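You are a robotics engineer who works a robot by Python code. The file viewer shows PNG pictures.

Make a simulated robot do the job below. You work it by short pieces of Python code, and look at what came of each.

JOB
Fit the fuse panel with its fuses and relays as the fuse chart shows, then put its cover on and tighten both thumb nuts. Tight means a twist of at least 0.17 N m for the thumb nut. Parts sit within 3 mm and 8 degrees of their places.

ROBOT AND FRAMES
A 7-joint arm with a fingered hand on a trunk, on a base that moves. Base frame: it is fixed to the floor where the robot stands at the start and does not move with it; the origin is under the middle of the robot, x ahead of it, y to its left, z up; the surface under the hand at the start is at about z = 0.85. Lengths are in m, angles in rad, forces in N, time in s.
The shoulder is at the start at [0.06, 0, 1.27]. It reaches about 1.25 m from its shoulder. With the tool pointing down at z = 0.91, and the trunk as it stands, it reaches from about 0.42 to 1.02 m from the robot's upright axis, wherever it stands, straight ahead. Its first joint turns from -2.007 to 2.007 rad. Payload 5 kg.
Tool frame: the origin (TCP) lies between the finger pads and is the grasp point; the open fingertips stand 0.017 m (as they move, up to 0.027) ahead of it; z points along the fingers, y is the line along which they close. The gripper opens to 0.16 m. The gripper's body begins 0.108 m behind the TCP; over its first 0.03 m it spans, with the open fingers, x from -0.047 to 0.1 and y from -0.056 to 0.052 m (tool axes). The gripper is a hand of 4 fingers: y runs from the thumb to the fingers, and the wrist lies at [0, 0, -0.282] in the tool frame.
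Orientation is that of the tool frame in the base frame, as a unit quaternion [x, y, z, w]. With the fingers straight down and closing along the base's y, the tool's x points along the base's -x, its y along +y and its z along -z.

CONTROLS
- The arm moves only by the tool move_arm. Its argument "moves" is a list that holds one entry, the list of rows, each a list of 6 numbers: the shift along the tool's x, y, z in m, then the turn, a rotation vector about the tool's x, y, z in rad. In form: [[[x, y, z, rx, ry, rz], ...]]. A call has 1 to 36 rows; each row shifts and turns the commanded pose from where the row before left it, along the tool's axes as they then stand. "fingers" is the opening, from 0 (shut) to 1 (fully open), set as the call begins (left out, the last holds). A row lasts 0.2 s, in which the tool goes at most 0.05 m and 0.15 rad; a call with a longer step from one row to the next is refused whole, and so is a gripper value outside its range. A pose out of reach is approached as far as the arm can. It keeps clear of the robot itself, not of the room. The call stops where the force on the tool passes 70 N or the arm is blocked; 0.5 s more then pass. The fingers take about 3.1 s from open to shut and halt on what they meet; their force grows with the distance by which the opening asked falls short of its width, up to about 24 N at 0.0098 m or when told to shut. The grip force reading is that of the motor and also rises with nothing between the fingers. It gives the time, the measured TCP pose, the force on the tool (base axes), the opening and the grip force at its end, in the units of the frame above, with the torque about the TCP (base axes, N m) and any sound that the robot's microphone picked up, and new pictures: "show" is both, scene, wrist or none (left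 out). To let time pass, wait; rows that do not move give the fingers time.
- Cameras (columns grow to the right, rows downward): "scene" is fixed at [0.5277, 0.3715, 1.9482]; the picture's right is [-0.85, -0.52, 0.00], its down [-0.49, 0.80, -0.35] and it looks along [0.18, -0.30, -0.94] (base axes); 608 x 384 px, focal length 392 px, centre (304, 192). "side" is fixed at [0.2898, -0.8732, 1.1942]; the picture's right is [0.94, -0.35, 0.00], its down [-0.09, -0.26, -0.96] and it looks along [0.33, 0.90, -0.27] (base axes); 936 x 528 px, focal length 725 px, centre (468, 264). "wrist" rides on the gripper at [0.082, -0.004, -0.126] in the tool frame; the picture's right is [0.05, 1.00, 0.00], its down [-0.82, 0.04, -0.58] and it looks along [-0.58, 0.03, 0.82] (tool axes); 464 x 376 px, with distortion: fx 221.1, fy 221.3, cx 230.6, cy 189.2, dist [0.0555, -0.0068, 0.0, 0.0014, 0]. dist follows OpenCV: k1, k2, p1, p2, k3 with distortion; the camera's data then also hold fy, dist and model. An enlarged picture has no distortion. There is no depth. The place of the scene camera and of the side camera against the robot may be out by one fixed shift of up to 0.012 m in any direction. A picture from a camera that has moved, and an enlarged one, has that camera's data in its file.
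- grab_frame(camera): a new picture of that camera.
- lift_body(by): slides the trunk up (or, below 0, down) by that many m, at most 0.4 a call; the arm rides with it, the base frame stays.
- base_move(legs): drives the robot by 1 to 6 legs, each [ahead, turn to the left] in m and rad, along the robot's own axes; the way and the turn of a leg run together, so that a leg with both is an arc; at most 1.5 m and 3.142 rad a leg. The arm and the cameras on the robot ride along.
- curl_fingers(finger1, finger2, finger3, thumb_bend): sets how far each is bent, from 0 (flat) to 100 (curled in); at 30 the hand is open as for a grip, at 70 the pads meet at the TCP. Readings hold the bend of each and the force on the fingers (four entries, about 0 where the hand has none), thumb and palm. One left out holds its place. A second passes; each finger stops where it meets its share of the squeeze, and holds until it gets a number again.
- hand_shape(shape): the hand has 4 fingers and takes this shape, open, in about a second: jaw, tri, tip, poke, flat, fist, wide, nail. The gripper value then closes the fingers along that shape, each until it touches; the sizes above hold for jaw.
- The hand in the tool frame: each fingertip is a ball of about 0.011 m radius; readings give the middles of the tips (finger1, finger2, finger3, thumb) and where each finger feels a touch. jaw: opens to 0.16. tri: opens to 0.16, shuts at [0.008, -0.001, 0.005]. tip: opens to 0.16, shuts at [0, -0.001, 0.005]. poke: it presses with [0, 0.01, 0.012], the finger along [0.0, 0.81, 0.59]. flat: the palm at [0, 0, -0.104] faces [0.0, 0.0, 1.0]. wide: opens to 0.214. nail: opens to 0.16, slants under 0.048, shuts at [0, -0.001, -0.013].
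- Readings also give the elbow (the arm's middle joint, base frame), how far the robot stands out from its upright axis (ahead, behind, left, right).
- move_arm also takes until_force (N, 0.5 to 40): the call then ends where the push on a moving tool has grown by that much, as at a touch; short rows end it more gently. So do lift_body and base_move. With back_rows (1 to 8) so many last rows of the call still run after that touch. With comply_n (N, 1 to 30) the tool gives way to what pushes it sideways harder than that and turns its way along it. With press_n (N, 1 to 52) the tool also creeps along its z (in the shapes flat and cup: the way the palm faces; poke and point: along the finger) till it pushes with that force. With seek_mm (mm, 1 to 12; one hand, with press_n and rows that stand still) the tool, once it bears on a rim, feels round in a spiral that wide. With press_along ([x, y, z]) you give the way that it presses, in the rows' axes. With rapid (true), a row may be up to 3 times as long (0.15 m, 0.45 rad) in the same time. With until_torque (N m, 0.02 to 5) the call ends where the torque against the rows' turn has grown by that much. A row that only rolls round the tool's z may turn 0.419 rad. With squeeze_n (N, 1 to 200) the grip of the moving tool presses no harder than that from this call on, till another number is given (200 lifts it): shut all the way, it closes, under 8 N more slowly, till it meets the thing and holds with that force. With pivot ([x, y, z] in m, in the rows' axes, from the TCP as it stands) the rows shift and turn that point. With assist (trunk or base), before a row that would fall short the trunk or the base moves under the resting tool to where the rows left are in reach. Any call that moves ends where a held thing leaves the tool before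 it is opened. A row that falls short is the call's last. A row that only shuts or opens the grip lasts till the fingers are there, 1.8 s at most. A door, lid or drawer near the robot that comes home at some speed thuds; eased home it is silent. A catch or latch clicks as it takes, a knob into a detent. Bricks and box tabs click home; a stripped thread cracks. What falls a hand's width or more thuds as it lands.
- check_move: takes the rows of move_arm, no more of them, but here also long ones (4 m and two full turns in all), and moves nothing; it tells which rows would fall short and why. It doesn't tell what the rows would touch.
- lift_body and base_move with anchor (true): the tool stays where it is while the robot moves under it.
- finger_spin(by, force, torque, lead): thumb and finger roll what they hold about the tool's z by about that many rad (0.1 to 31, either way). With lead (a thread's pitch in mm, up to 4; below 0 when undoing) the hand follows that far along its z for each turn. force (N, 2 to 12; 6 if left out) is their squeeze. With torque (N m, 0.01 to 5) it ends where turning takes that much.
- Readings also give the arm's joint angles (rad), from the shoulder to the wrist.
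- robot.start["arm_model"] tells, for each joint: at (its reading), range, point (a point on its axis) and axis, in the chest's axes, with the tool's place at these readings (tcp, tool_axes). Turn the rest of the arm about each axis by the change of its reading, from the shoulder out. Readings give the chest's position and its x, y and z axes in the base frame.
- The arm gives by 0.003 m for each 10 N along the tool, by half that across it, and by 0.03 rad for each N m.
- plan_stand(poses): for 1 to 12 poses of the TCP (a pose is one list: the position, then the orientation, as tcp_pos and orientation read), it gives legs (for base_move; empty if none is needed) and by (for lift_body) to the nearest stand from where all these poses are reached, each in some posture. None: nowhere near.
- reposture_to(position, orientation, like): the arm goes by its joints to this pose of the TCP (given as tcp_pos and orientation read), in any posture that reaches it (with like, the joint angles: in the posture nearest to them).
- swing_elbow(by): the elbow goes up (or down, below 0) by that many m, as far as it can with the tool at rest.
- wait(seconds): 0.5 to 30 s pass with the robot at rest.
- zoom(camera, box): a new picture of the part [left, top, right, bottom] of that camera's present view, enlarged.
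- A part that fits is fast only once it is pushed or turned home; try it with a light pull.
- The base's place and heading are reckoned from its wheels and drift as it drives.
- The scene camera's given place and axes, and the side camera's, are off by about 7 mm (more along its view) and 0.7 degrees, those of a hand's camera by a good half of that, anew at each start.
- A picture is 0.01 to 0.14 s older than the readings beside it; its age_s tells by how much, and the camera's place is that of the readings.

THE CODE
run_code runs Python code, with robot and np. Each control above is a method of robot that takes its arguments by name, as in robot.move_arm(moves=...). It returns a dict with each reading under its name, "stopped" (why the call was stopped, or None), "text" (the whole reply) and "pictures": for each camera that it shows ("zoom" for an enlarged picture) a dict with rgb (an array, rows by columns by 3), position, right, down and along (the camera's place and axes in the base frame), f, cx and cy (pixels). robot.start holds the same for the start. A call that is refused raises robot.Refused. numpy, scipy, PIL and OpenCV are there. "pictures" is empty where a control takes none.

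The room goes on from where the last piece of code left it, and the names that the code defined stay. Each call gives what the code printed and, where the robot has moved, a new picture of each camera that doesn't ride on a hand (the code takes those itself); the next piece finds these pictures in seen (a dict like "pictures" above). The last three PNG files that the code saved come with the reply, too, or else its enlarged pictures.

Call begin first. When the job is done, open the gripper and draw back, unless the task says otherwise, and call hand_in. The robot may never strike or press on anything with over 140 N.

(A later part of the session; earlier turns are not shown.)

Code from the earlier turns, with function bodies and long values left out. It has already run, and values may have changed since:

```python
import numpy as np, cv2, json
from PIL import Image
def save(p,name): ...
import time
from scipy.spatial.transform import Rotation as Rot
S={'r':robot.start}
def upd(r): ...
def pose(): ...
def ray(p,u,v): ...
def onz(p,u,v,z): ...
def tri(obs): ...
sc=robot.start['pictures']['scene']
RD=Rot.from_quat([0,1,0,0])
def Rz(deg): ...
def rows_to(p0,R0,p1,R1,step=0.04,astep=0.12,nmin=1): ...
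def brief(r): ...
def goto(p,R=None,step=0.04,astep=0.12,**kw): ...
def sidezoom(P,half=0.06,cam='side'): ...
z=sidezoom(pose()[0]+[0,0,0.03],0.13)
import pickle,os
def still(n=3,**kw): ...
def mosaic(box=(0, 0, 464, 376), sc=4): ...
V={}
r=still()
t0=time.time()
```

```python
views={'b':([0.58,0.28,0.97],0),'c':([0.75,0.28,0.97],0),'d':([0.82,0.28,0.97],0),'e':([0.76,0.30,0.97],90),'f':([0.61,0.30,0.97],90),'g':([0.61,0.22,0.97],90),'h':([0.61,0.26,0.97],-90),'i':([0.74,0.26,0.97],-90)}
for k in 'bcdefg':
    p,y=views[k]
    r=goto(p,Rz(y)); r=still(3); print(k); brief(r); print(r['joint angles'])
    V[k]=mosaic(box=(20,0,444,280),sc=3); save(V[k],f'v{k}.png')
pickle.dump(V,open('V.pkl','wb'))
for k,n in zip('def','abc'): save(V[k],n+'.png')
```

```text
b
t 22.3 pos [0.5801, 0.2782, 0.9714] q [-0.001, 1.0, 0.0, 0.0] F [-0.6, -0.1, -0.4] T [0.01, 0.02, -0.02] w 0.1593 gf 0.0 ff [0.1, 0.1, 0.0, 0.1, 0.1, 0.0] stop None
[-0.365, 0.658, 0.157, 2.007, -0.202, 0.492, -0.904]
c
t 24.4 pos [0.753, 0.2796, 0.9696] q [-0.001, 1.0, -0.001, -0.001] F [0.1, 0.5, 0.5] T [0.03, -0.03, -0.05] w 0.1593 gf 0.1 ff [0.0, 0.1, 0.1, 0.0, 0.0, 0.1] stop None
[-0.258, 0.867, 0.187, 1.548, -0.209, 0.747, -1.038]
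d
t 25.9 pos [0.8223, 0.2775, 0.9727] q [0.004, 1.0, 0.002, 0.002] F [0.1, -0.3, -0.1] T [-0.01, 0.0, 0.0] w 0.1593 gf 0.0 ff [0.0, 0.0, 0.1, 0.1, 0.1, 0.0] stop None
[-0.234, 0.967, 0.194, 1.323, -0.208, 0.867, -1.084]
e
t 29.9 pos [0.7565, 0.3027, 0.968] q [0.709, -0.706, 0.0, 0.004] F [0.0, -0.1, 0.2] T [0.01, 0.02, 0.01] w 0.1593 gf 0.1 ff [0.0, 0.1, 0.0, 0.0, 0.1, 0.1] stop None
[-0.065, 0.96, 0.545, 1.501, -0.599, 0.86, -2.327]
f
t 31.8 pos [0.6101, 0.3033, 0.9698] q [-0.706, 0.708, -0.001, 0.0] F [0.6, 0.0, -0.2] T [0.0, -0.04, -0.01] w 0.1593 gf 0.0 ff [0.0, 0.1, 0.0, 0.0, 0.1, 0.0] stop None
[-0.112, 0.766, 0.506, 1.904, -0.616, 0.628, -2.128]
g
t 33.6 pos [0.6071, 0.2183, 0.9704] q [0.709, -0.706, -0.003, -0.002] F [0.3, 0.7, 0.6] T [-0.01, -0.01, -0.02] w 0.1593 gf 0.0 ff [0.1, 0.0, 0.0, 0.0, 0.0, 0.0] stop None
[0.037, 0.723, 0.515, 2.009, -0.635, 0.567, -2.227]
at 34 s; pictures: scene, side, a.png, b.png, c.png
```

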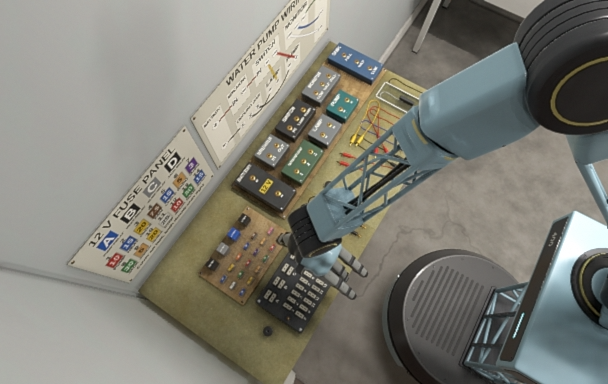

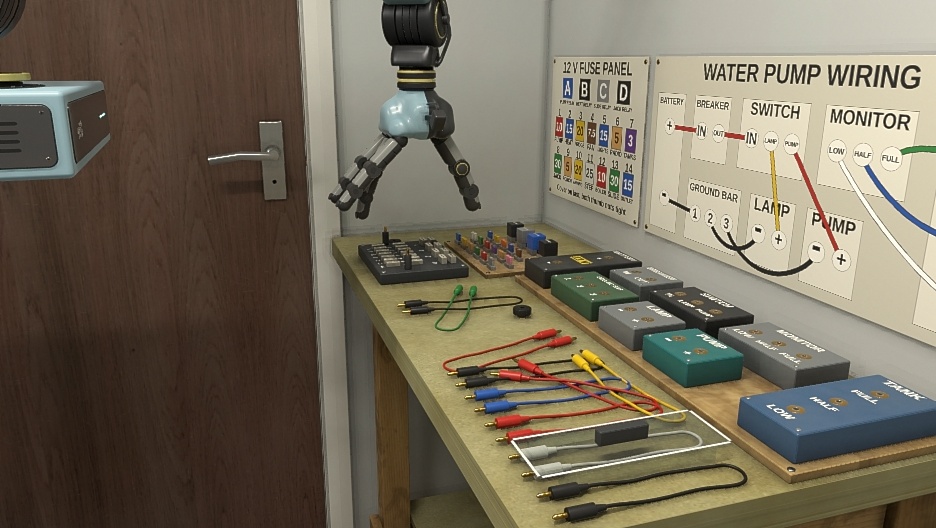

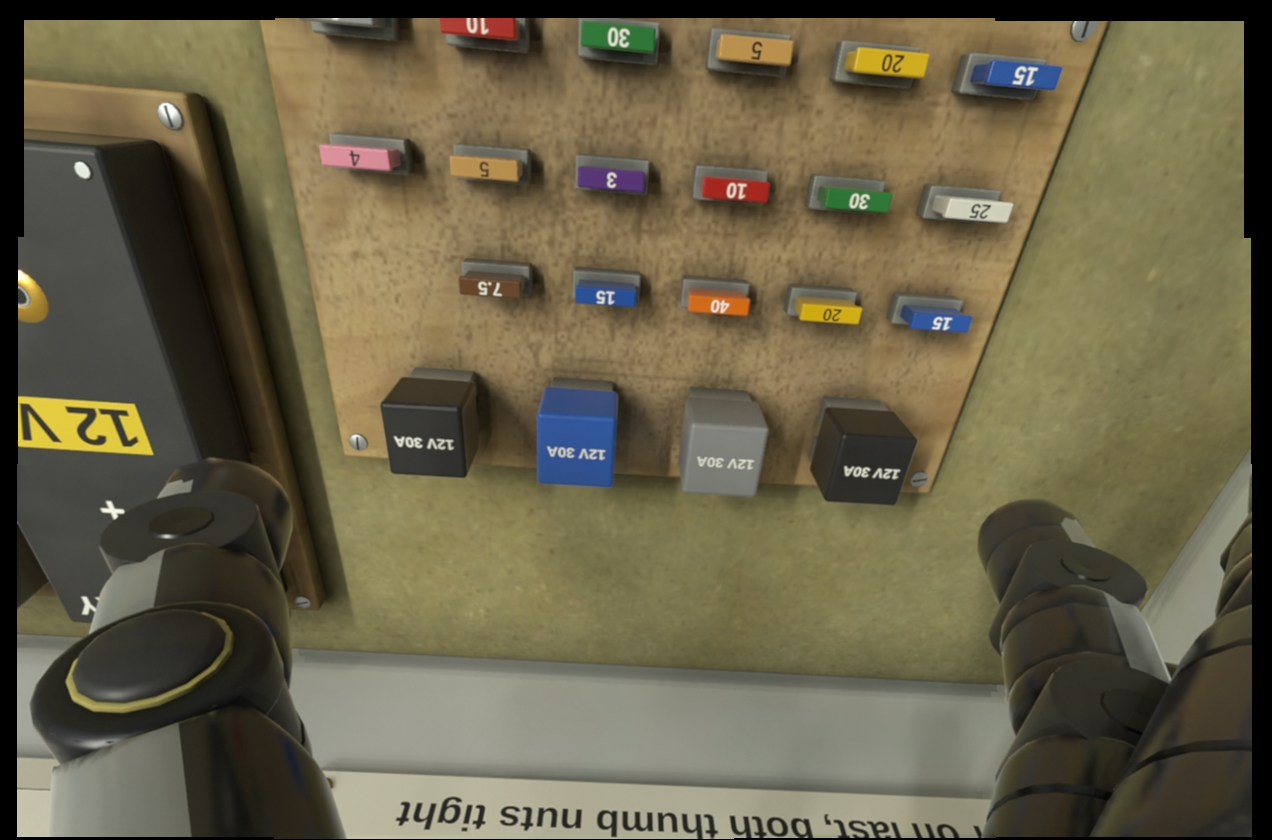

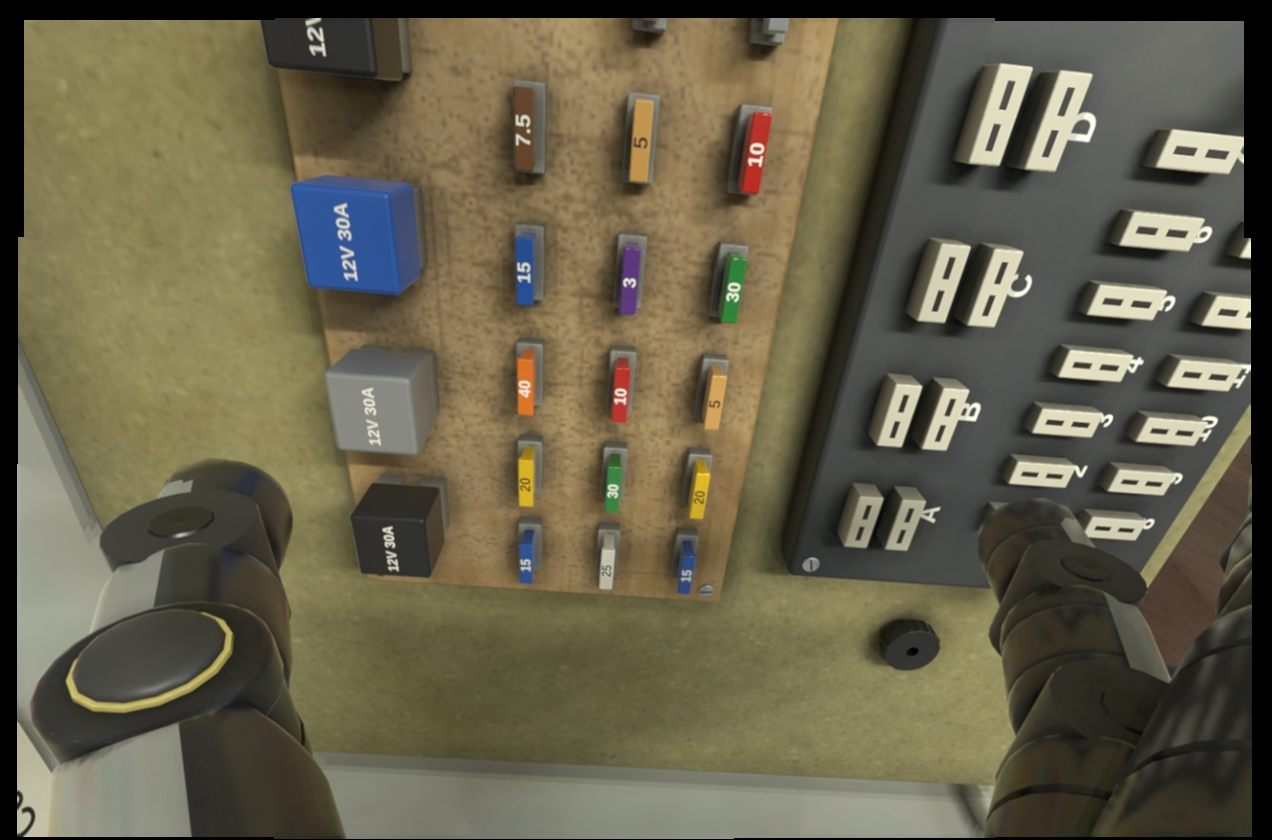

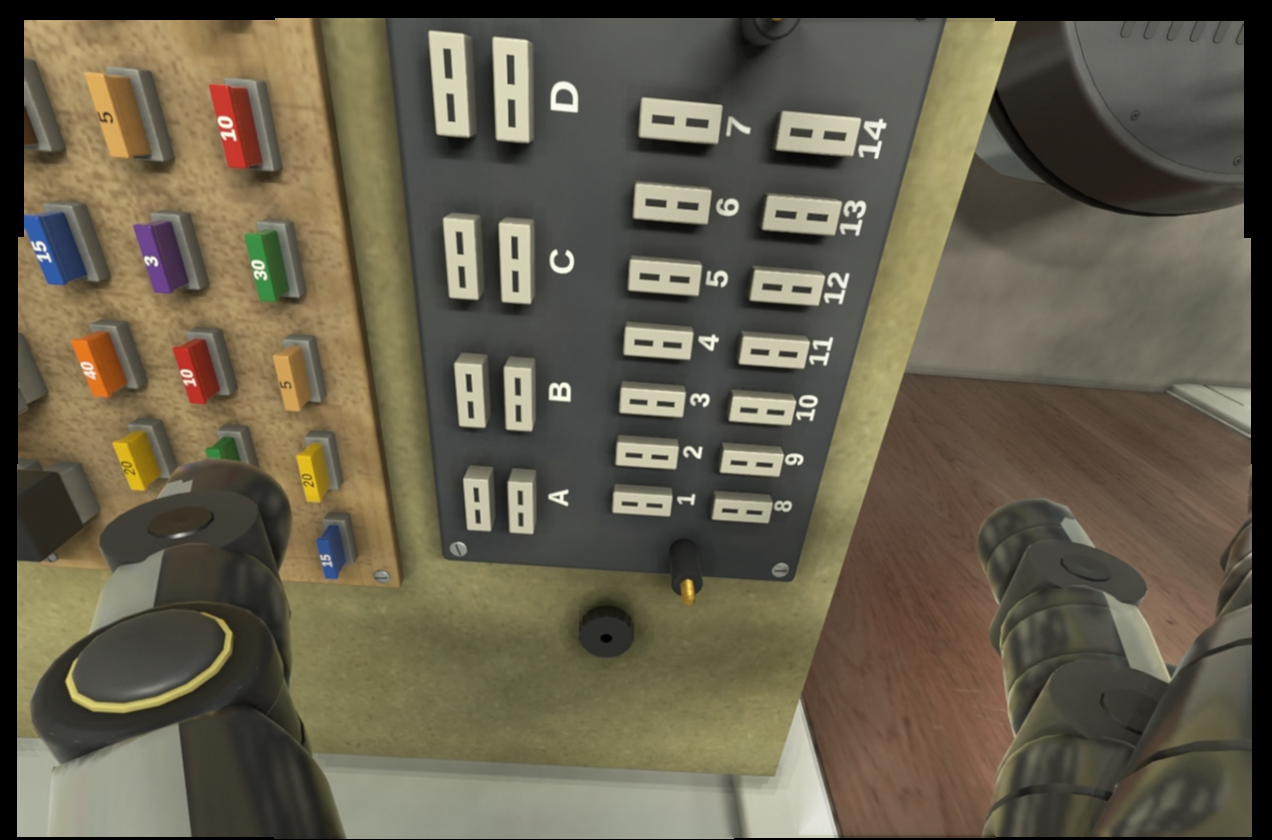

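```python
r=goto([0.61,0.24,0.98],Rz(0))
for k in 'hi':
    p,y=views[k]
    r=goto(p,Rz(y)); r=still(3); print(k); brief(r); print(r['joint angles'])
    V[k]=mosaic(box=(20,0,444,280),sc=3); save(V[k],f'v{k}.png')
r=goto([0.62,0.28,0.97],Rz(0)); brief(r)
for d in [[0.001,0,0]]*3+[[-0.001,0,0]]*3+[[0,0.001,0]]*3+[[0,-0.001,0]]*3+[[0,0,0.001]]*3+[[0,0,-0.001]]*3+[[0,0,0]]*2:
    r=upd(robot.move_arm(moves=[[d+[0,0,0]]])); print(d,r['t'],r['tcp_pos'],r['orientation'])
pickle.dump(V,open('V.pkl','wb'))
for k,n in zip('bhi','abc'): save(V[k],n+'.png')
```

```text
h
t 40.7 pos [0.61, 0.2615, 0.9714] q [0.704, 0.71, -0.003, 0.001] F [-0.4, -0.1, 0.4] T [0.02, 0.02, -0.02] w 0.1593 gf 0.0 ff [0.0, 0.0, 0.0, 0.0, 0.0, 0.0] stop None
[-0.649, 0.691, -0.257, 1.955, 0.316, 0.538, 0.169]
i
t 42.7 pos [0.7418, 0.2574, 0.97] q [0.708, 0.706, 0.0, 0.001] F [0.5, -0.1, 0.4] T [-0.01, -0.02, 0.02] w 0.1593 gf 0.0 ff [0.0, 0.1, 0.1, 0.0, 0.0, 0.0] stop None
[-0.541, 0.845, -0.258, 1.609, 0.29, 0.724, 0.15]
t 46.0 pos [0.6196, 0.2804, 0.9687] q [0.001, 1.0, 0.001, 0.001] F [1.0, 1.0, 0.0] T [0.01, 0.0, 0.02] w 0.1593 gf 0.1 ff [0.0, 0.0, 0.0, 0.0, 0.1, 0.0] stop None
[0.001, 0, 0] 46.5 [0.6184, 0.2808, 0.9689] [0.002, 1.0, 0.001, 0.001]
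[0.001, 0, 0] 47.2 [0.6168, 0.2799, 0.9667] [0.002, 1.0, 0.001, 0.001]
[0.001, 0, 0] 47.7 [0.6158, 0.2811, 0.9684] [0.002, 1.0, 0.001, 0.001]
[-0.001, 0, 0] 48.1 [0.6156, 0.2794, 0.9679] [0.002, 1.0, 0.001, 0.001]
[-0.001, 0, 0] 48.6 [0.6178, 0.2821, 0.969] [0.002, 1.0, 0.001, 0.001]
[-0.001, 0, 0] 48.9 [0.6177, 0.2822, 0.9691] [0.002, 1.0, 0.001, 0.001]
[0, 0.001, 0] 49.3 [0.6183, 0.2817, 0.9682] [0.002, 1.0, 0.001, 0.001]
[0, 0.001, 0] 49.8 [0.6171, 0.2839, 0.968] [0.002, 1.0, 0.001, 0.001]
[0, 0.001, 0] 50.1 [0.6172, 0.2838, 0.968] [0.002, 1.0, 0.001, 0.001]
[0, -0.001, 0] 50.6 [0.6198, 0.2829, 0.969] [0.002, 1.0, 0.001, 0.001]
[0, -0.001, 0] 51.1 [0.6188, 0.2803, 0.9677] [0.002, 1.0, 0.001, 0.001]
[0, -0.001, 0] 51.6 [0.6174, 0.2806, 0.9682] [0.002, 1.0, 0.001, 0.001]
[0, 0, 0.001] 52.2 [0.6177, 0.2798, 0.9672] [0.002, 1.0, 0.001, 0.001]
[0, 0, 0.001] 52.4 [0.6175, 0.2799, 0.9674] [0.002, 1.0, 0.001, 0.001]
[0, 0, 0.001] 52.8 [0.6166, 0.2823, 0.9657] [0.002, 1.0, 0.001, 0.001]
[0, 0, -0.001] 53.1 [0.6166, 0.2821, 0.9659] [0.002, 1.0, 0.001, 0.001]
[0, 0, -0.001] 53.7 [0.6173, 0.282, 0.9662] [0.002, 1.0, 0.001, 0.001]
[0, 0, -0.001] 54.1 [0.6182, 0.2821, 0.9683] [0.002, 1.0, 0.001, 0.001]
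[0, 0, 0] 54.4 [0.6183, 0.2822, 0.9682] [0.002, 1.0, 0.001, 0.001]
[0, 0, 0] 54.7 [0.6183, 0.2821, 0.9682] [0.002, 1.0, 0.001, 0.001]
at 55 s; pictures: scene, side, a.png, b.png, c.png
```

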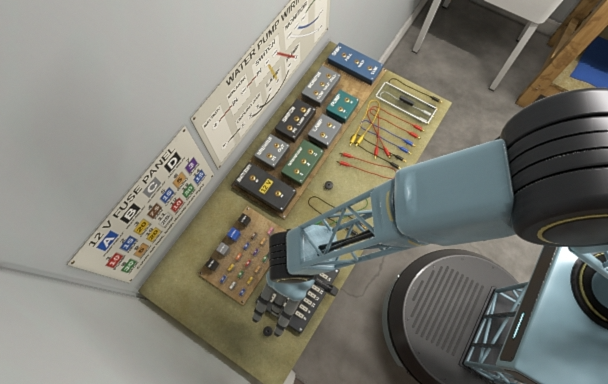

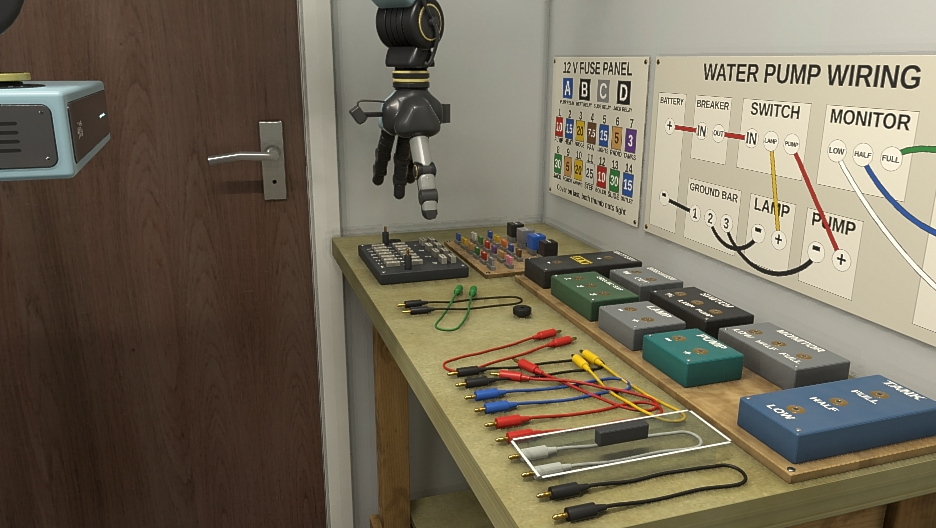

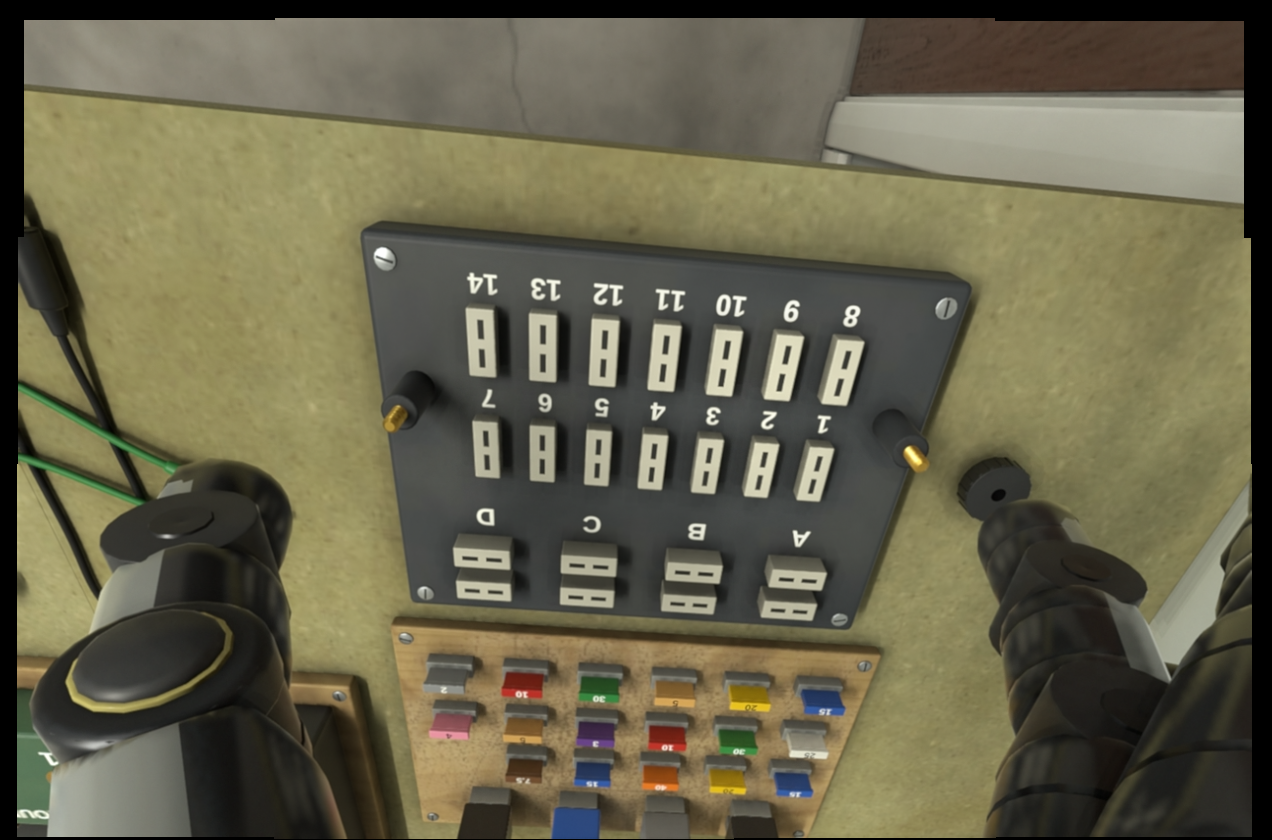

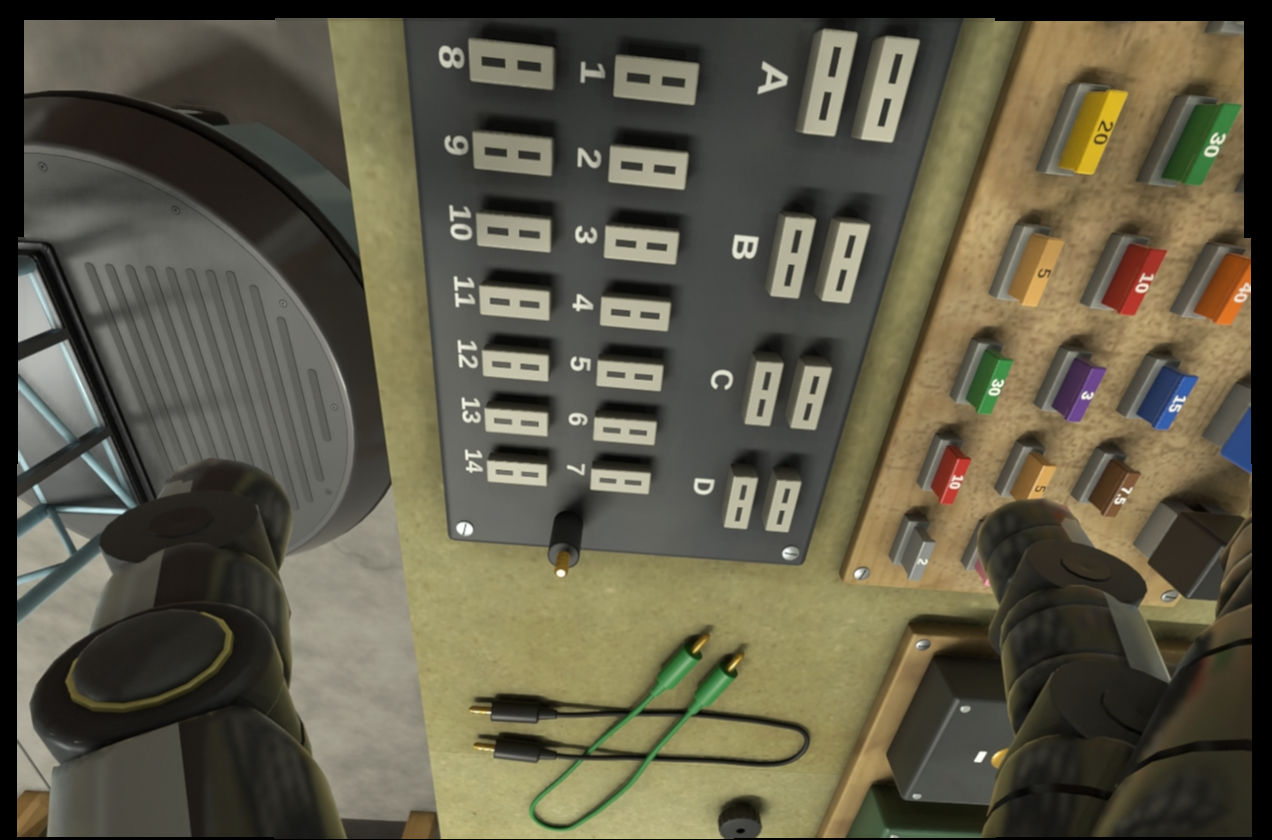

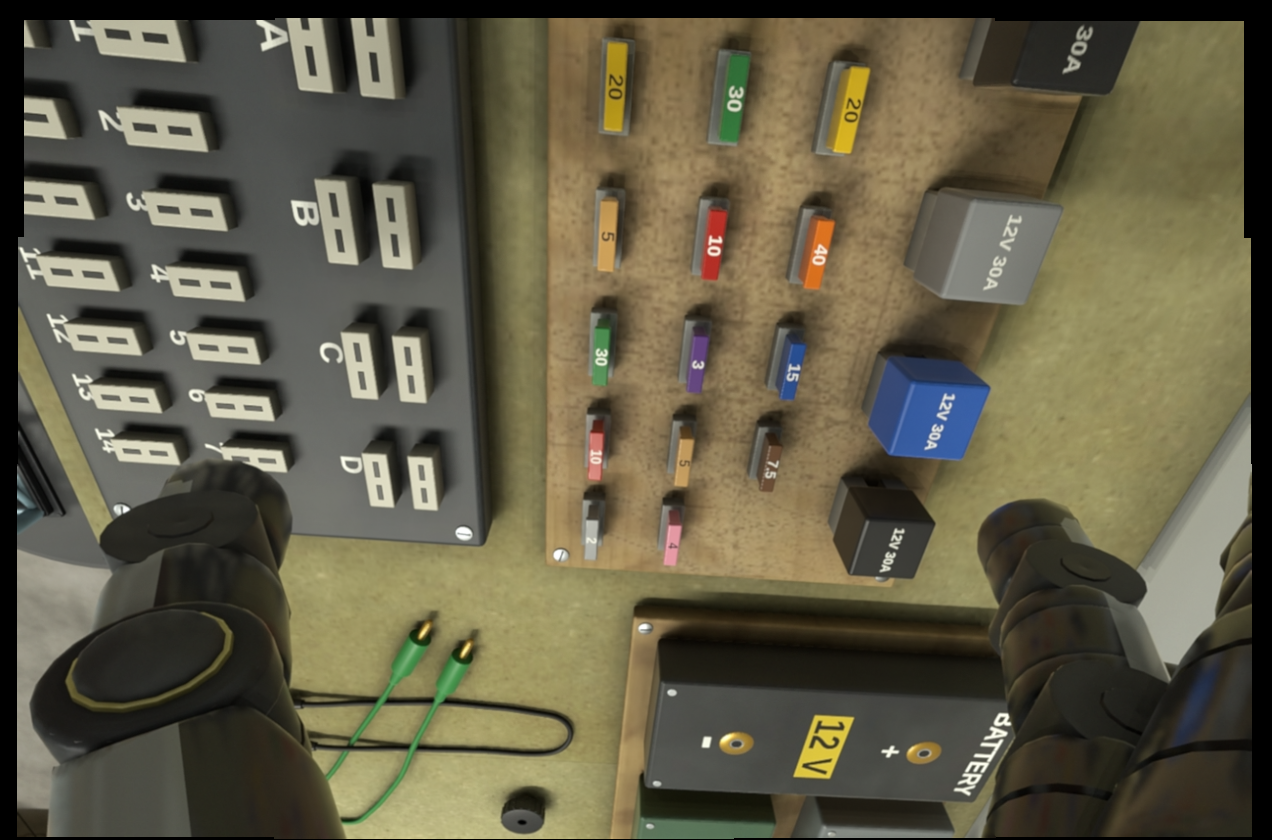

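```python
from scipy import ndimage as ndi
from scipy.optimize import least_squares
def slots(p,amin=20):
    im=p['rgb'].astype(np.float32); g=im.mean(2); k=p['f']/663.6
    sat=im.max(2)-im.min(2)
    br=(g>120)&(sat<60)
    holes=ndi.binary_fill_holes(br)&~br
    lab,n=ndi.label(holes); out=[]
    for i,sl in enumerate(ndi.find_objects(lab)):
        m=lab[sl]==i+1; a=m.sum()
        if a<amin*k*k or a>900*k*k: continue
        pad=int(3*k)+1
        y0,y1,x0,x1=sl[0].start-pad,sl[0].stop+pad,sl[1].start-pad,sl[1].stop+pad
        if y0<0 or x0<0 or y1>g.shape[0] or x1>g.shape[1]: continue
        mm=lab[y0:y1,x0:x1]==i+1; G=g[y0:y1,x0:x1]
        d=ndi.binary_dilation(mm,iterations=max(2,int(round(1.5*k)))); ring=ndi.binary_dilation(d,iterations=1)&~d
        hi=np.median(G[ring]); lo=np.percentile(G[mm],15)
        if hi-lo<60 or np.percentile(G[ring],10)<hi-35: continue
        w=np.clip((hi-G)/(hi-lo),0,1)*d; w[w<0.15]=0
        yy,xx=np.mgrid[y0:y1,x0:x1]
        out.append(((w*xx).sum()/w.sum(),(w*yy).sum()/w.sum(),w.sum()))
    return np.array(out).reshape(-1,3)
for k,p in V.items():
    p['sl']=slots(p); print(k,len(p['sl']))
p=V['b']
P=np.array([onz(p,u,v,0.878) for u,v,a in p['sl']])
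print(np.c_[P[:,:2],p['sl']])
```

```text
a 79
b 46
c 10
d 14
e 42
f 49
g 45
h 52
i 44
[[  0.5486   0.3068 723.0593 304.8094  49.9915]
 [  0.5601   0.2289 480.1973 329.0573 107.5852]
 [  0.5607   0.2491 542.4926 334.2309 103.2222]
 [  0.5614   0.2693 604.3376 339.4458 100.6814]
 [  0.562    0.2895 665.5732 344.5603  99.0155]
 [  0.5626   0.3097 726.2356 349.6403  98.1006]
 [  0.5632   0.3298 786.395  354.6144  96.2243]
 [  0.5695   0.2286 481.641  357.933   98.0633]
 [  0.5638   0.35   846.0263 359.5515  94.8511]
 [  0.5701   0.2488 542.349  362.8316  95.9179]
 [  0.5707   0.269  602.6909 367.6852  93.8432]
 [  0.5713   0.2892 662.4384 372.4822  92.5335]
 [  0.572    0.3093 721.6384 377.3203  90.6509]
 [  0.5726   0.3295 780.353  382.1894  88.7556]
 [  0.5733   0.3497 838.582  386.9341  88.0587]
 [  0.5984   0.2277 485.5031 438.1828  76.2361]
 [  0.599    0.2478 541.8856 442.5571  75.6776]
 [  0.5997   0.2681 598.0516 446.7736  73.874 ]
 [  0.6003   0.2882 653.652  450.9764  73.7236]
 [  0.6009   0.3084 708.8044 455.185   72.307 ]
 [  0.6015   0.3286 763.5338 459.3122  70.5598]
 [  0.6078   0.2274 486.6264 461.99    72.1799]
 [  0.6021   0.3488 817.8652 463.3997  69.4207]
 [  0.6084   0.2475 541.7174 466.1356  69.431 ]
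 [  0.609    0.2678 596.6889 470.1003  69.0006]
 [  0.6097   0.2879 651.0629 474.1626  67.8756]
 [  0.6103   0.3081 705.0228 478.2126  67.0665]
 [  0.6109   0.3283 758.5729 482.1897  65.9427]
 [  0.6115   0.3484 811.7538 485.9923  64.5327]
 [  0.6311   0.2252 485.3545 516.4688  68.8158]
 [  0.651    0.2174 469.5835 558.0587  51.0165]
 [  0.6513   0.227  493.5812 559.6487  52.8198]
 [  0.6523   0.2605 576.585  565.196   51.5974]
 [  0.6526   0.2701 600.246  566.7787  50.4567]
 [  0.6536   0.3037 682.1126 572.2735  50.4107]
 [  0.6539   0.3132 705.1554 573.8191  49.1115]
 [  0.6549   0.3467 785.847  579.2135  47.2424]
 [  0.6552   0.3563 808.6772 580.7547  48.7234]
 [  0.6673   0.2169 471.794  590.3443  47.6561]
 [  0.6676   0.2265 494.9903 591.855   46.4077]
 [  0.6686   0.2601 575.3697 597.0061  46.6103]
 [  0.6689   0.2696 598.0024 598.4912  46.9357]
 [  0.67     0.3032 677.2252 603.6133  46.1223]
 [  0.6702   0.3127 699.4842 605.0352  44.9296]
 [  0.6713   0.3462 777.5226 610.0706  44.2267]
 [  0.6716   0.3558 799.5649 611.5135  44.6402]]
at 55 s; pictures: none, as the robot has not moved
```

```python
Pb=P[[i for i in range(len(P)) if i not in (0,29)]].copy(); Pb[Pb[:,0]>0.64,2]=0.884
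Pb=np.array([onz(V['b'],u,v,(0.884 if pp[0]>0.64 else 0.878)) for (u,v,a),pp in zip(np.delete(V['b']['sl'],[0,29],0),Pb)])
def camR(p):
    M=np.c_[p['right'],p['down'],p['along']]; return Rot.from_matrix(M)
def proj(C,Rc,p,X):
    q=Rc.inv().apply(np.atleast_2d(X)-C); return np.c_[p['cx']+p['f']*q[:,0]/q[:,2],p['cy']+p['f']*q[:,1]/q[:,2]]
from scipy.spatial import cKDTree
def match(p,X,C,Rc,search=40,tol=4):
    uv=proj(C,Rc,p,X); D=p['sl'][:,:2]
    if len(D)==0: return []
    T=cKDTree(D); best=None
    cand=(D[None]-uv[:,None]).reshape(-1,2); cand=cand[np.linalg.norm(cand,axis=1)<search]
    for c in list(cand)+[np.zeros(2)]:
        d,j=T.query(uv+c); sc=np.sum(np.exp(-(d/tol)**2))
        if best is None or sc>best[0]: best=(sc,c,d,j)
    sc,c,d,j=best
    return [(i,j[i]) for i in range(len(X)) if d[i]<tol*1.8],c
keys=['a','b','c','e','f','g','h','i']
M={}
for k in keys:
    p=V[k]; m,c=match(p,Pb,p['position'],camR(p)); M[k]=m; print(k,len(m),c)
keys=[k for k in keys if len(M[k])>=12]
def unpack(x):
    he=x[:6]; dv=x[6:6+6*len(keys)].reshape(-1,6); X=x[6+6*len(keys):].reshape(-1,3); return he,dv,X
def campose(p,he,d=np.zeros(6)):
    R=camR(p); C=p['position']+R.apply(he[:3])+d[:3]
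    return C,Rot.from_rotvec(d[3:])*R*Rot.from_rotvec(he[3:])
def res(x):
    he,dv,X=unpack(x); out=[he[:3]/0.004,he[3:]/0.008]
    for k,d in zip(keys,dv):
        p=V[k]; C,Rc=campose(p,he,d); i,j=np.array(M[k]).T
        out+= [((proj(C,Rc,p,X[i])-p['sl'][j,:2])/0.3).ravel(), d[:3]/0.001,d[3:]/0.002]
    return np.concatenate(out)
x=np.r_[np.zeros(6+6*len(keys)),Pb.ravel()]
for it in range(2):
    sol=least_squares(res,x,loss='soft_l1',x_scale=0.001); x=sol.x; he,dv,X=unpack(x)
    for k,d in zip(keys,dv):
        p=V[k]; C,Rc=campose(p,he,d); M[k]=match(p,X,C,Rc,search=1,tol=1.5)[0]
        i,j=np.array(M[k]).T
        if it: print(k,len(i),d*1000,np.sqrt(np.mean((proj(C,Rc,p,X[i])-p['sl'][j,:2])**2)))
print(he*1000); print(X)
```

```text
a 40 [1.6301 0.4226]
b 44 [0.0099 0.0477]
c 9 [0.3615 8.1723]
e 33 [10.6957 -9.3943]
f 44 [ 2.7168 -3.7584]
g 44 [ 1.293  -3.7211]
h 44 [12.1137  0.5483]
i 34 [10.8748  4.4269]
a 40 [-0.0207  0.0073 -0.0831  0.0673  0.2552 -0.9065] 0.05956061667609706
b 44 [ 0.9972  0.6398 -1.3692 -0.1668 -1.0693  0.9121] 0.046108652914606404
e 37 [0.6767 0.2806 0.6712 0.1737 1.0063 0.9114] 0.05013708788431197
f 44 [-0.4129 -0.9594 -0.8983 -0.519  -0.8026  0.0313] 0.04551901073744735
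g 44 [-0.1913 -0.1667 -0.0084 -0.0301  0.8621  0.5374] 0.051068447497656086
h 44 [-0.265  -0.108   0.3761 -1.5319  0.8902 -0.6368] 0.04999314571103498
i 36 [-0.4632  0.1494  0.8731  1.8865 -0.0609 -0.9671] 0.06533755360575746
[-2.2457  0.7511  0.3571 -3.1132 -0.0182  1.8587]
[[0.5619 0.2283 0.8807]
 [0.5625 0.2481 0.8807]
 [0.5631 0.268  0.8807]
 [0.5638 0.2879 0.8807]
 [0.5644 0.3077 0.8807]
 [0.5651 0.3276 0.8807]
 [0.5711 0.228  0.8807]
 [0.5657 0.3474 0.8807]
 [0.5717 0.2479 0.8807]
 [0.5724 0.2677 0.8807]
 [0.573  0.2876 0.8807]
 [0.5736 0.3074 0.8807]
 [0.5743 0.3273 0.8807]
 [0.5749 0.3471 0.8807]
 [0.5996 0.2271 0.8807]
 [0.6002 0.2469 0.8807]
 [0.6009 0.2668 0.8807]
 [0.6015 0.2866 0.8807]
 [0.6022 0.3065 0.8807]
 [0.6028 0.3264 0.8807]
 [0.6088 0.2268 0.8807]
 [0.6034 0.3462 0.8807]
 [0.6095 0.2466 0.8807]
 [0.6101 0.2665 0.8807]
 [0.6108 0.2864 0.8807]
 [0.6114 0.3062 0.8807]
 [0.612  0.3261 0.8807]
 [0.6126 0.3459 0.8807]
 [0.6487 0.2179 0.8847]
 [0.649  0.2271 0.8847]
 [0.65   0.2596 0.8846]
 [0.6503 0.2688 0.8846]
 [0.6514 0.3013 0.8846]
 [0.6517 0.3105 0.8846]
 [0.6527 0.343  0.8846]
 [0.653  0.3523 0.8846]
 [0.6646 0.2174 0.8846]
 [0.6649 0.2266 0.8846]
 [0.6659 0.2591 0.8846]
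 [0.6662 0.2683 0.8846]
 [0.6673 0.3008 0.8846]
 [0.6675 0.31   0.8846]
 [0.6686 0.3425 0.8846]
 [0.6689 0.3518 0.8845]]
at 55 s; pictures: none, as the robot has not moved
```

```python
def model(m):
    x0,y0,z0,th,row,s,ur,gap,rp,dz,vr=m
    L=[]
    for r_ in (0,1):
        for c in range(7):
            for e in (-1,1): L.append([(0.5-r_)*row+e*s/2,(3-c)*0.02,0])
    for c in range(4):
        for g in (-1,1):
            for e in (-1,1): L.append([ur+g*gap/2,vr+(1.5-c)*rp+e*s/2,dz])
    return Rot.from_euler('z',th).apply(np.array(L))+[x0,y0,z0]
m0=np.array([0.5873,0.287,0.8807,-0.032,0.0377,0.0092,0.0715,0.016,0.0417,0.004,0])
Xm=model(m0); _,jj=cKDTree(X).query(Xm); print(np.abs(X[jj]-Xm).max())
inv={j:i for i,j in enumerate(jj)}
M2={k:[(inv[i],j) for i,j in M[k]] for k in keys}
def res2(x):
    he=x[:6]; m=x[6:17]; dv=x[17:].reshape(-1,6); X=model(m); out=[he[:3]/0.004,he[3:]/0.008]
    for k,d in zip(keys,dv):
        p=V[k]; C,Rc=campose(p,he,d); i,j=np.array(M2[k]).T
        out+= [((proj(C,Rc,p,X[i])-p['sl'][j,:2])/0.1).ravel(), d[:3]/0.001,d[3:]/0.002]
    return np.concatenate(out)
sol=least_squares(res2,np.r_[he,m0,dv.ravel()],loss='soft_l1',x_scale=0.001)
he=sol.x[:6]; PM=sol.x[6:17]; dv=sol.x[17:].reshape(-1,6); XS=model(PM)
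print(he*1000,PM*1000,np.degrees(PM[3])); print(dv*1000); print(np.sqrt(np.mean(sol.fun**2)))
for k,d in zip(keys,dv): V[k]['C'],V[k]['R']=campose(V[k],he,d)
# nominal camera in the tool frame, from the readings
offs=[];Rs=[]
for k,p in V.items():
    Rt=Rot.from_quat(p['q']); offs.append(Rt.inv().apply(p['position']-p['tcp'])); Rs.append((Rt.inv()*camR(p)).as_quat())
print(np.array(offs)*1000); Rn=Rot.from_quat(Rs).mean(); print((Rn.inv()*Rot.from_quat(Rs)).as_rotvec()*1000); print(Rn.as_matrix())
```

```text
0.0005024649733081088
[-2.0314  0.3449  0.0075 -3.291  -0.4328  2.432 ] [586.9355 287.3652 879.3114 -32.7975  38.0001   9.3045  72.0276  16.0058  42.0126   3.9857   0.0073] -1.8791568907115535
[[ 0.065  -0.0896 -0.0997  0.5484  0.162  -0.9073]
 [ 0.5005  0.5871 -1.4357  0.2674 -1.4765  0.9557]
 [ 1.6286  0.5445  0.6668  0.0697  0.9212  0.9915]
 [-0.6135 -0.6425 -0.8905 -0.524  -1.7432 -0.0558]
 [-0.3372 -0.4209 -0.0213  0.0288  0.5144  0.5336]
 [-0.5557 -0.0534  0.4026 -1.236   1.2302 -0.7396]
 [-0.0365  0.0868  0.9222  2.2173 -0.3293 -0.9082]]
0.6012669368622723
[[  82.2062   -3.0356 -126.7   ]
 [  83.2062   -3.0336 -127.7   ]
 [  82.0581   -2.8886 -126.1305]
 [  80.9719   -3.0456 -126.2368]
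 [  80.6253   -2.5474 -125.7636]
 [  81.2652   -5.5099 -127.3777]
 [  80.3334   -4.68   -125.8778]
 [  82.4373   -5.1515 -125.3532]
 [  83.1068   -5.0564 -126.6248]]
[[ 0.2118  0.1712 -0.2753]
 [ 2.1365 -0.8487  1.6407]
 [-2.863   1.649   1.0565]
 [ 1.0886 -1.0622 -1.9366]
 [ 0.2577 -0.1926 -0.6443]
 [-0.5691 -1.0525  0.5059]
 [-0.0492 -1.7991 -2.4385]
 [ 1.5016  1.6676  2.699 ]
 [-1.7149  1.4672 -0.6074]]
[[ 0.0511 -0.8154 -0.5766]
 [ 0.9987  0.0419  0.0293]
 [ 0.0003 -0.5774  0.8165]]
at 55 s; pictures: none, as the robot has not moved
```

```python
CT=np.array([0.082,-0.004,-0.126])+Rn.apply(he[:3]); RT=Rn*Rot.from_rotvec(he[3:])
def tool_from_cam(C,Rc):
    Rt=Rc*RT.inv(); return C-Rt.apply(CT),Rt
def cam_from_tool(P,Rt): return np.array(P)+Rt.apply(CT),Rt*RT
def locate(p,X=None,verbose=False,C0=None,R0=None):
    X=XS if X is None else X
    p['sl']=slots(p); k=p['f']/663.6
    if C0 is None: C0,R0=campose(p,he)
    m=match(p,X,C0,R0,search=22*k,tol=3*k)
    if not m or len(m[0])<4:
        p['C'],p['R']=C0,R0; return 0,None
    m=m[0]; d=np.zeros(6)
    for it in range(2):
        i,j=np.array(m).T
        f=lambda d: np.r_[((proj(C0+d[:3],Rot.from_rotvec(d[3:])*R0,p,X[i])-p['sl'][j,:2])/0.12).ravel(),d[:3]/0.0015,d[3:]/0.003]
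        s=least_squares(f,d,loss='cauchy',f_scale=2,x_scale=0.001) if it else least_squares(f,d,loss='soft_l1',x_scale=0.001); d=s.x
        C,Rc=C0+d[:3],Rot.from_rotvec(d[3:])*R0
        m2=match(p,X,C,Rc,search=0.1,tol=1.0*k)[0]
        if len(m2)>=4: m=m2
    p['C'],p['R']=C,Rc; e=np.median(np.abs(s.fun[:-6]))*0.12
    if verbose: print(len(m),d*1000,e)
    return len(m),e
for k in 'cd': locate(V[k],verbose=True)
def ortho(p,x0,x1,y0,y1,z,res=0.0002):
    # picture up = +x, right = -y
    xs=np.arange(x1,x0,-res); ys=np.arange(y1,y0,-res); YY,XX=np.meshgrid(ys,xs)
    uv=proj(p['C'],p['R'],p,np.c_[XX.ravel(),YY.ravel(),np.full(XX.size,z)]).reshape(*XX.shape,2).astype(np.float32)
    return cv2.remap(p['rgb'],uv[...,0],uv[...,1],cv2.INTER_CUBIC)
def ray2(p,u,v):
    d=p['R'].apply([(u-p['cx'])/p['f'],(v-p['cy'])/p['f'],1]); return p['C'],d/np.linalg.norm(d)
def onz2(p,u,v,z):
    o,d=ray2(p,u,v); return o+d*(z-o[2])/d[2]
def tri2(obs):
    A=np.zeros((3,3));b=np.zeros(3); rs=[ray2(*o) for o in obs]
    for o,d in rs:
        Mm=np.eye(3)-np.outer(d,d);A+=Mm;b+=Mm@o
    Xx=np.linalg.solve(A,b)
    return Xx,[round(float(np.linalg.norm(np.cross(Xx-o,d))),4) for o,d in rs]
print('30',tri2([(V['a'],657,564),(V['e'],734,292),(V['f'],259,270),(V['h'],996,388),(V['i'],601,357)]))
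print('relay blue',tri2([(V['a'],628,774),(V['e'],345,241),(V['i'],939,421)]))
print('tray screw',tri2([(V['a'],428,494),(V['h'],861,574),(V['i'],561,555)]))
print('panel screw',tri2([(V['a'],447,421),(V['h'],791,553),(V['i'],464,533),(V['b'],425,593)]))
print('stud R top',tri2([(V['a'],381,116),(V['h'],561,572)]))
print('nutL',tri2([(V['a'],1145,286),(V['f'],606,638),(V['e'],912,651),(V['b'],998,494)]))
print('nutR',tri2([(V['h'],740,831),(V['i'],521,822)]))
def sharp(z):
    ims=[cv2.GaussianBlur(ortho(V[k],0.705,0.785,0.22,0.35,z,0.0003).astype(np.float32),(0,0),0.8) for k in 'aei']
    return np.stack(ims)
o=[ortho(V[k],0.69,0.85,0.17,0.40,0.877,0.0003) for k in 'ceia']
Image.fromarray(np.vstack([np.hstack(o[:2]),np.hstack(o[2:])])).save('a.png')
```

```text
9 [-0.4923 -0.0506  0.2152  0.1204  0.6443 -1.0493] 0.01569179341397131
30 (array([0.7284, 0.2699, 0.8804]), [0.0002, 0.0001, 0.0001, 0.0002, 0.0002])
relay blue (array([0.8384, 0.2592, 0.8964]), [0.0002, 0.0002, 0.0001])
tray screw (array([0.7124, 0.1768, 0.8607]), [0.0002, 0.0003, 0.0001])
panel screw (array([0.6751, 0.1943, 0.8731]), [0.0, 0.0002, 0.0001, 0.0001])
stud R top (array([0.5844, 0.2032, 0.9055]), [0.0001, 0.0001])
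nutL (array([0.62  , 0.4265, 0.865 ]), [0.0001, 0.0001, 0.0001, 0.0001])
nutR (array([ 0.6865, -0.012 ,  0.8661]), [0.0003, 0.0003])
at 55 s; pictures: a.png
```

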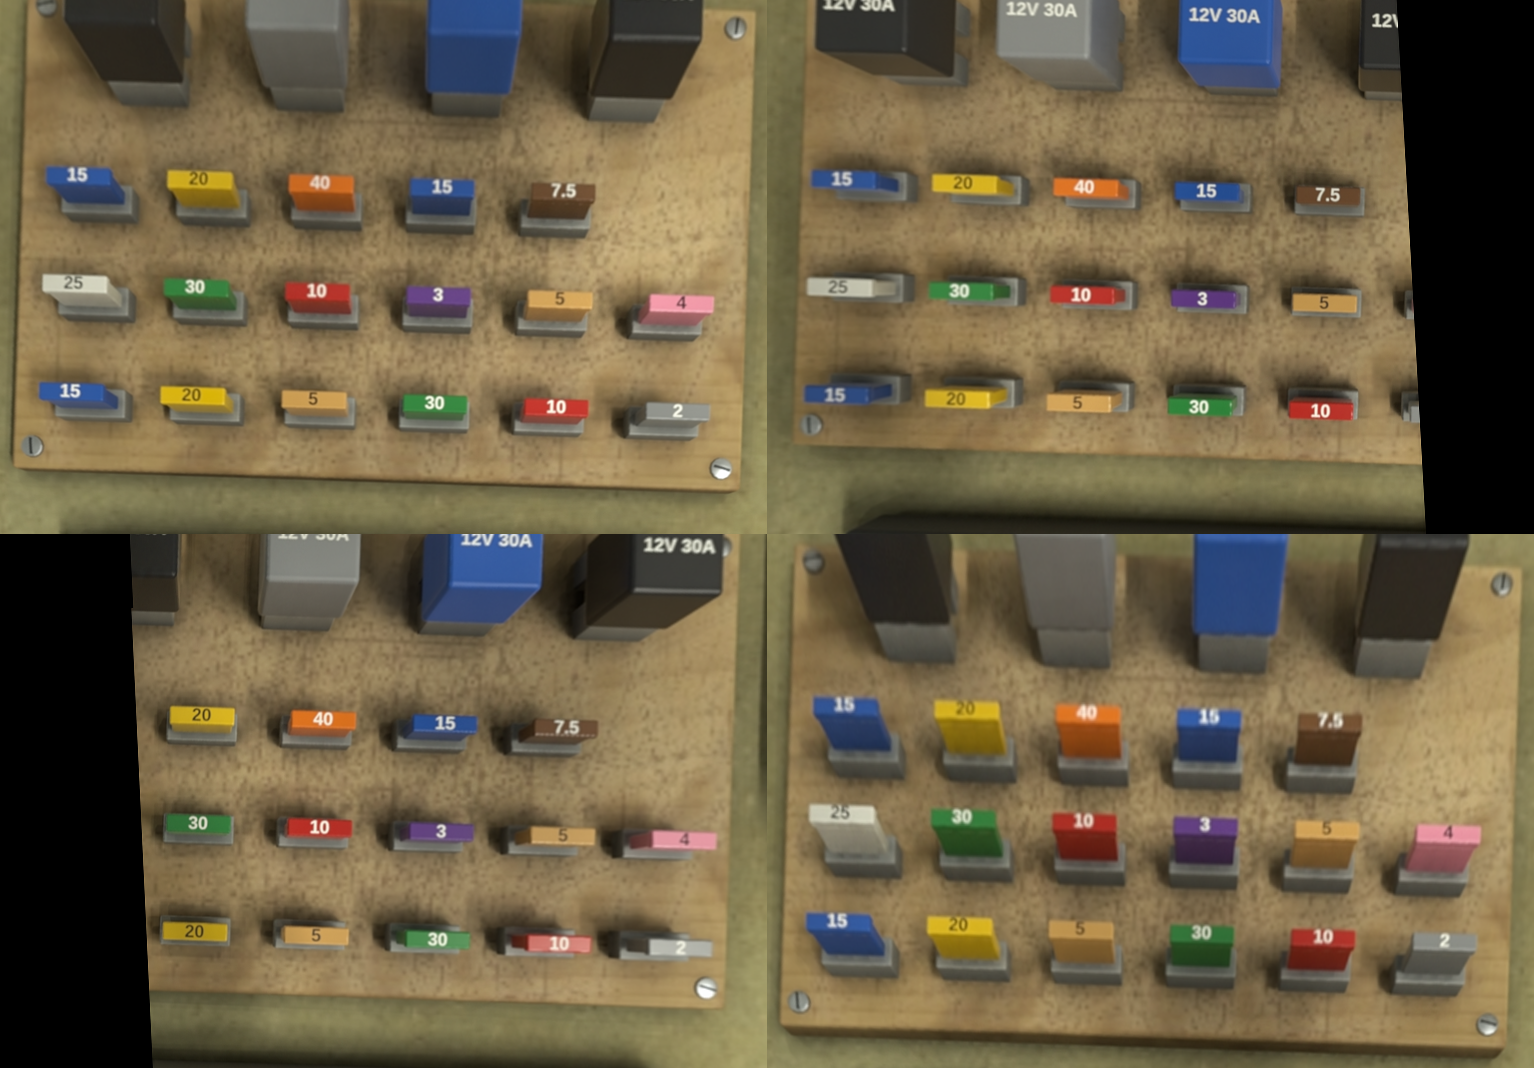

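```python
# commanded-pose tracking
p=mosaic(box=(120,0,350,200),sc=3); print(locate(p,verbose=True))
Pt,Rt=tool_from_cam(p['C'],p['R']); print(Pt,(RD.inv()*Rt).as_rotvec(),S['r']['tcp_pos'])
CMD={'p':Pt.copy(),'R':Rt}
def go(p=None,R=None,step=0.04,astep=0.12,nmin=1,hold=0,**kw):
    p=CMD['p'] if p is None else np.array(p,float); R=CMD['R'] if R is None else R
    rows=rows_to(CMD['p'],CMD['R'],p,R,step,astep,nmin)+[[0.0]*6]*hold
    while rows:
        r=upd(robot.move_arm(moves=[rows[:36]],**kw)); rows=rows[36:]
        if r['stopped']:
            print('STOP',r['stopped']); CMD['p']=np.array(r['tcp_pos']); CMD['R']=R if (CMD['R'].inv()*R).magnitude()<0.01 else Rot.from_quat(r['orientation']); return r
    CMD['p'],CMD['R']=p.copy(),R
    return r
go([0.62,0.28,1.08]); r=go([0.55,-0.30,1.14],Rz(66),hold=2); brief(r)
r=upd(robot.hand_shape(shape='nail'))
ims=[];NI={}
for wd in (0.04,0.026,0.019,0.012,0.005,0.0):
    r=still(8,fingers=wd/0.16); print(wd,r['gripper_width'],r['gripper_force'],r['fingertips'][1],r['fingertips'][3],r['finger forces'])
    z=sidezoom(CMD['p']+[0,0,0.015],0.072); NI[wd]=z; ims.append(z['rgb'])
print(z['f'],np.linalg.norm(CMD['p']-z['position']))
Image.fromarray(np.vstack([np.hstack(ims[0:2]),np.hstack(ims[2:4]),np.hstack(ims[4:6])])).save('a.png')
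```

```text
44 [ 0.1062  0.5821 -0.198  -0.3242 -0.5412  0.2545] 0.027376780242036602
(44, np.float64(0.027376780242036602))
[0.6173 0.2825 0.9685] [-0.0011 -0.0015  0.0046] [0.6183, 0.2821, 0.9682]
t 59.6 pos [0.5512, -0.3004, 1.1371] q [-0.546, 0.838, 0.002, 0.002] F [0.5, -0.1, -0.4] T [-0.01, -0.02, 0.01] w 0.1593 gf 0.1 ff [0.0, 0.0, 0.0, 0.1, 0.0, 0.0] stop None
0.04 0.0393 0.1 [-0.0005, 0.0299, -0.0121] [0.0002, -0.0325, -0.0139] [0.0, 0.0, 0.0, 0.1, 0.0, 0.0]
0.026 0.0262 0.0 [0.0, 0.0225, -0.0129] [-0.0006, -0.0255, -0.014] [0.0, 0.0, 0.0, 0.0, 0.0, 0.0]
0.019 0.0187 0.2 [-0.0003, 0.0197, -0.011] [0.0004, -0.0223, -0.0126] [0.0, 0.0, 0.0, 0.1, 0.0, 0.0]
0.012 0.0121 0.1 [0.0002, 0.017, -0.0117] [0.0007, -0.0183, -0.0136] [0.0, 0.1, 0.0, 0.0, 0.1, 0.0]
0.005 0.0041 0.0 [0.0, 0.0116, -0.0125] [0.0002, -0.0155, -0.014] [0.1, 0.1, 0.0, 0.0, 0.0, 0.0]
0.0 0.0 23.7 [0.0003, 0.007, -0.0129] [0.0003, -0.0099, -0.0151] [0.0, 0.0, 0.1, 0.0, 0.0, 0.0]
3996.0 0.6318226966483556
at 77 s; pictures: scene, side, a.png
```

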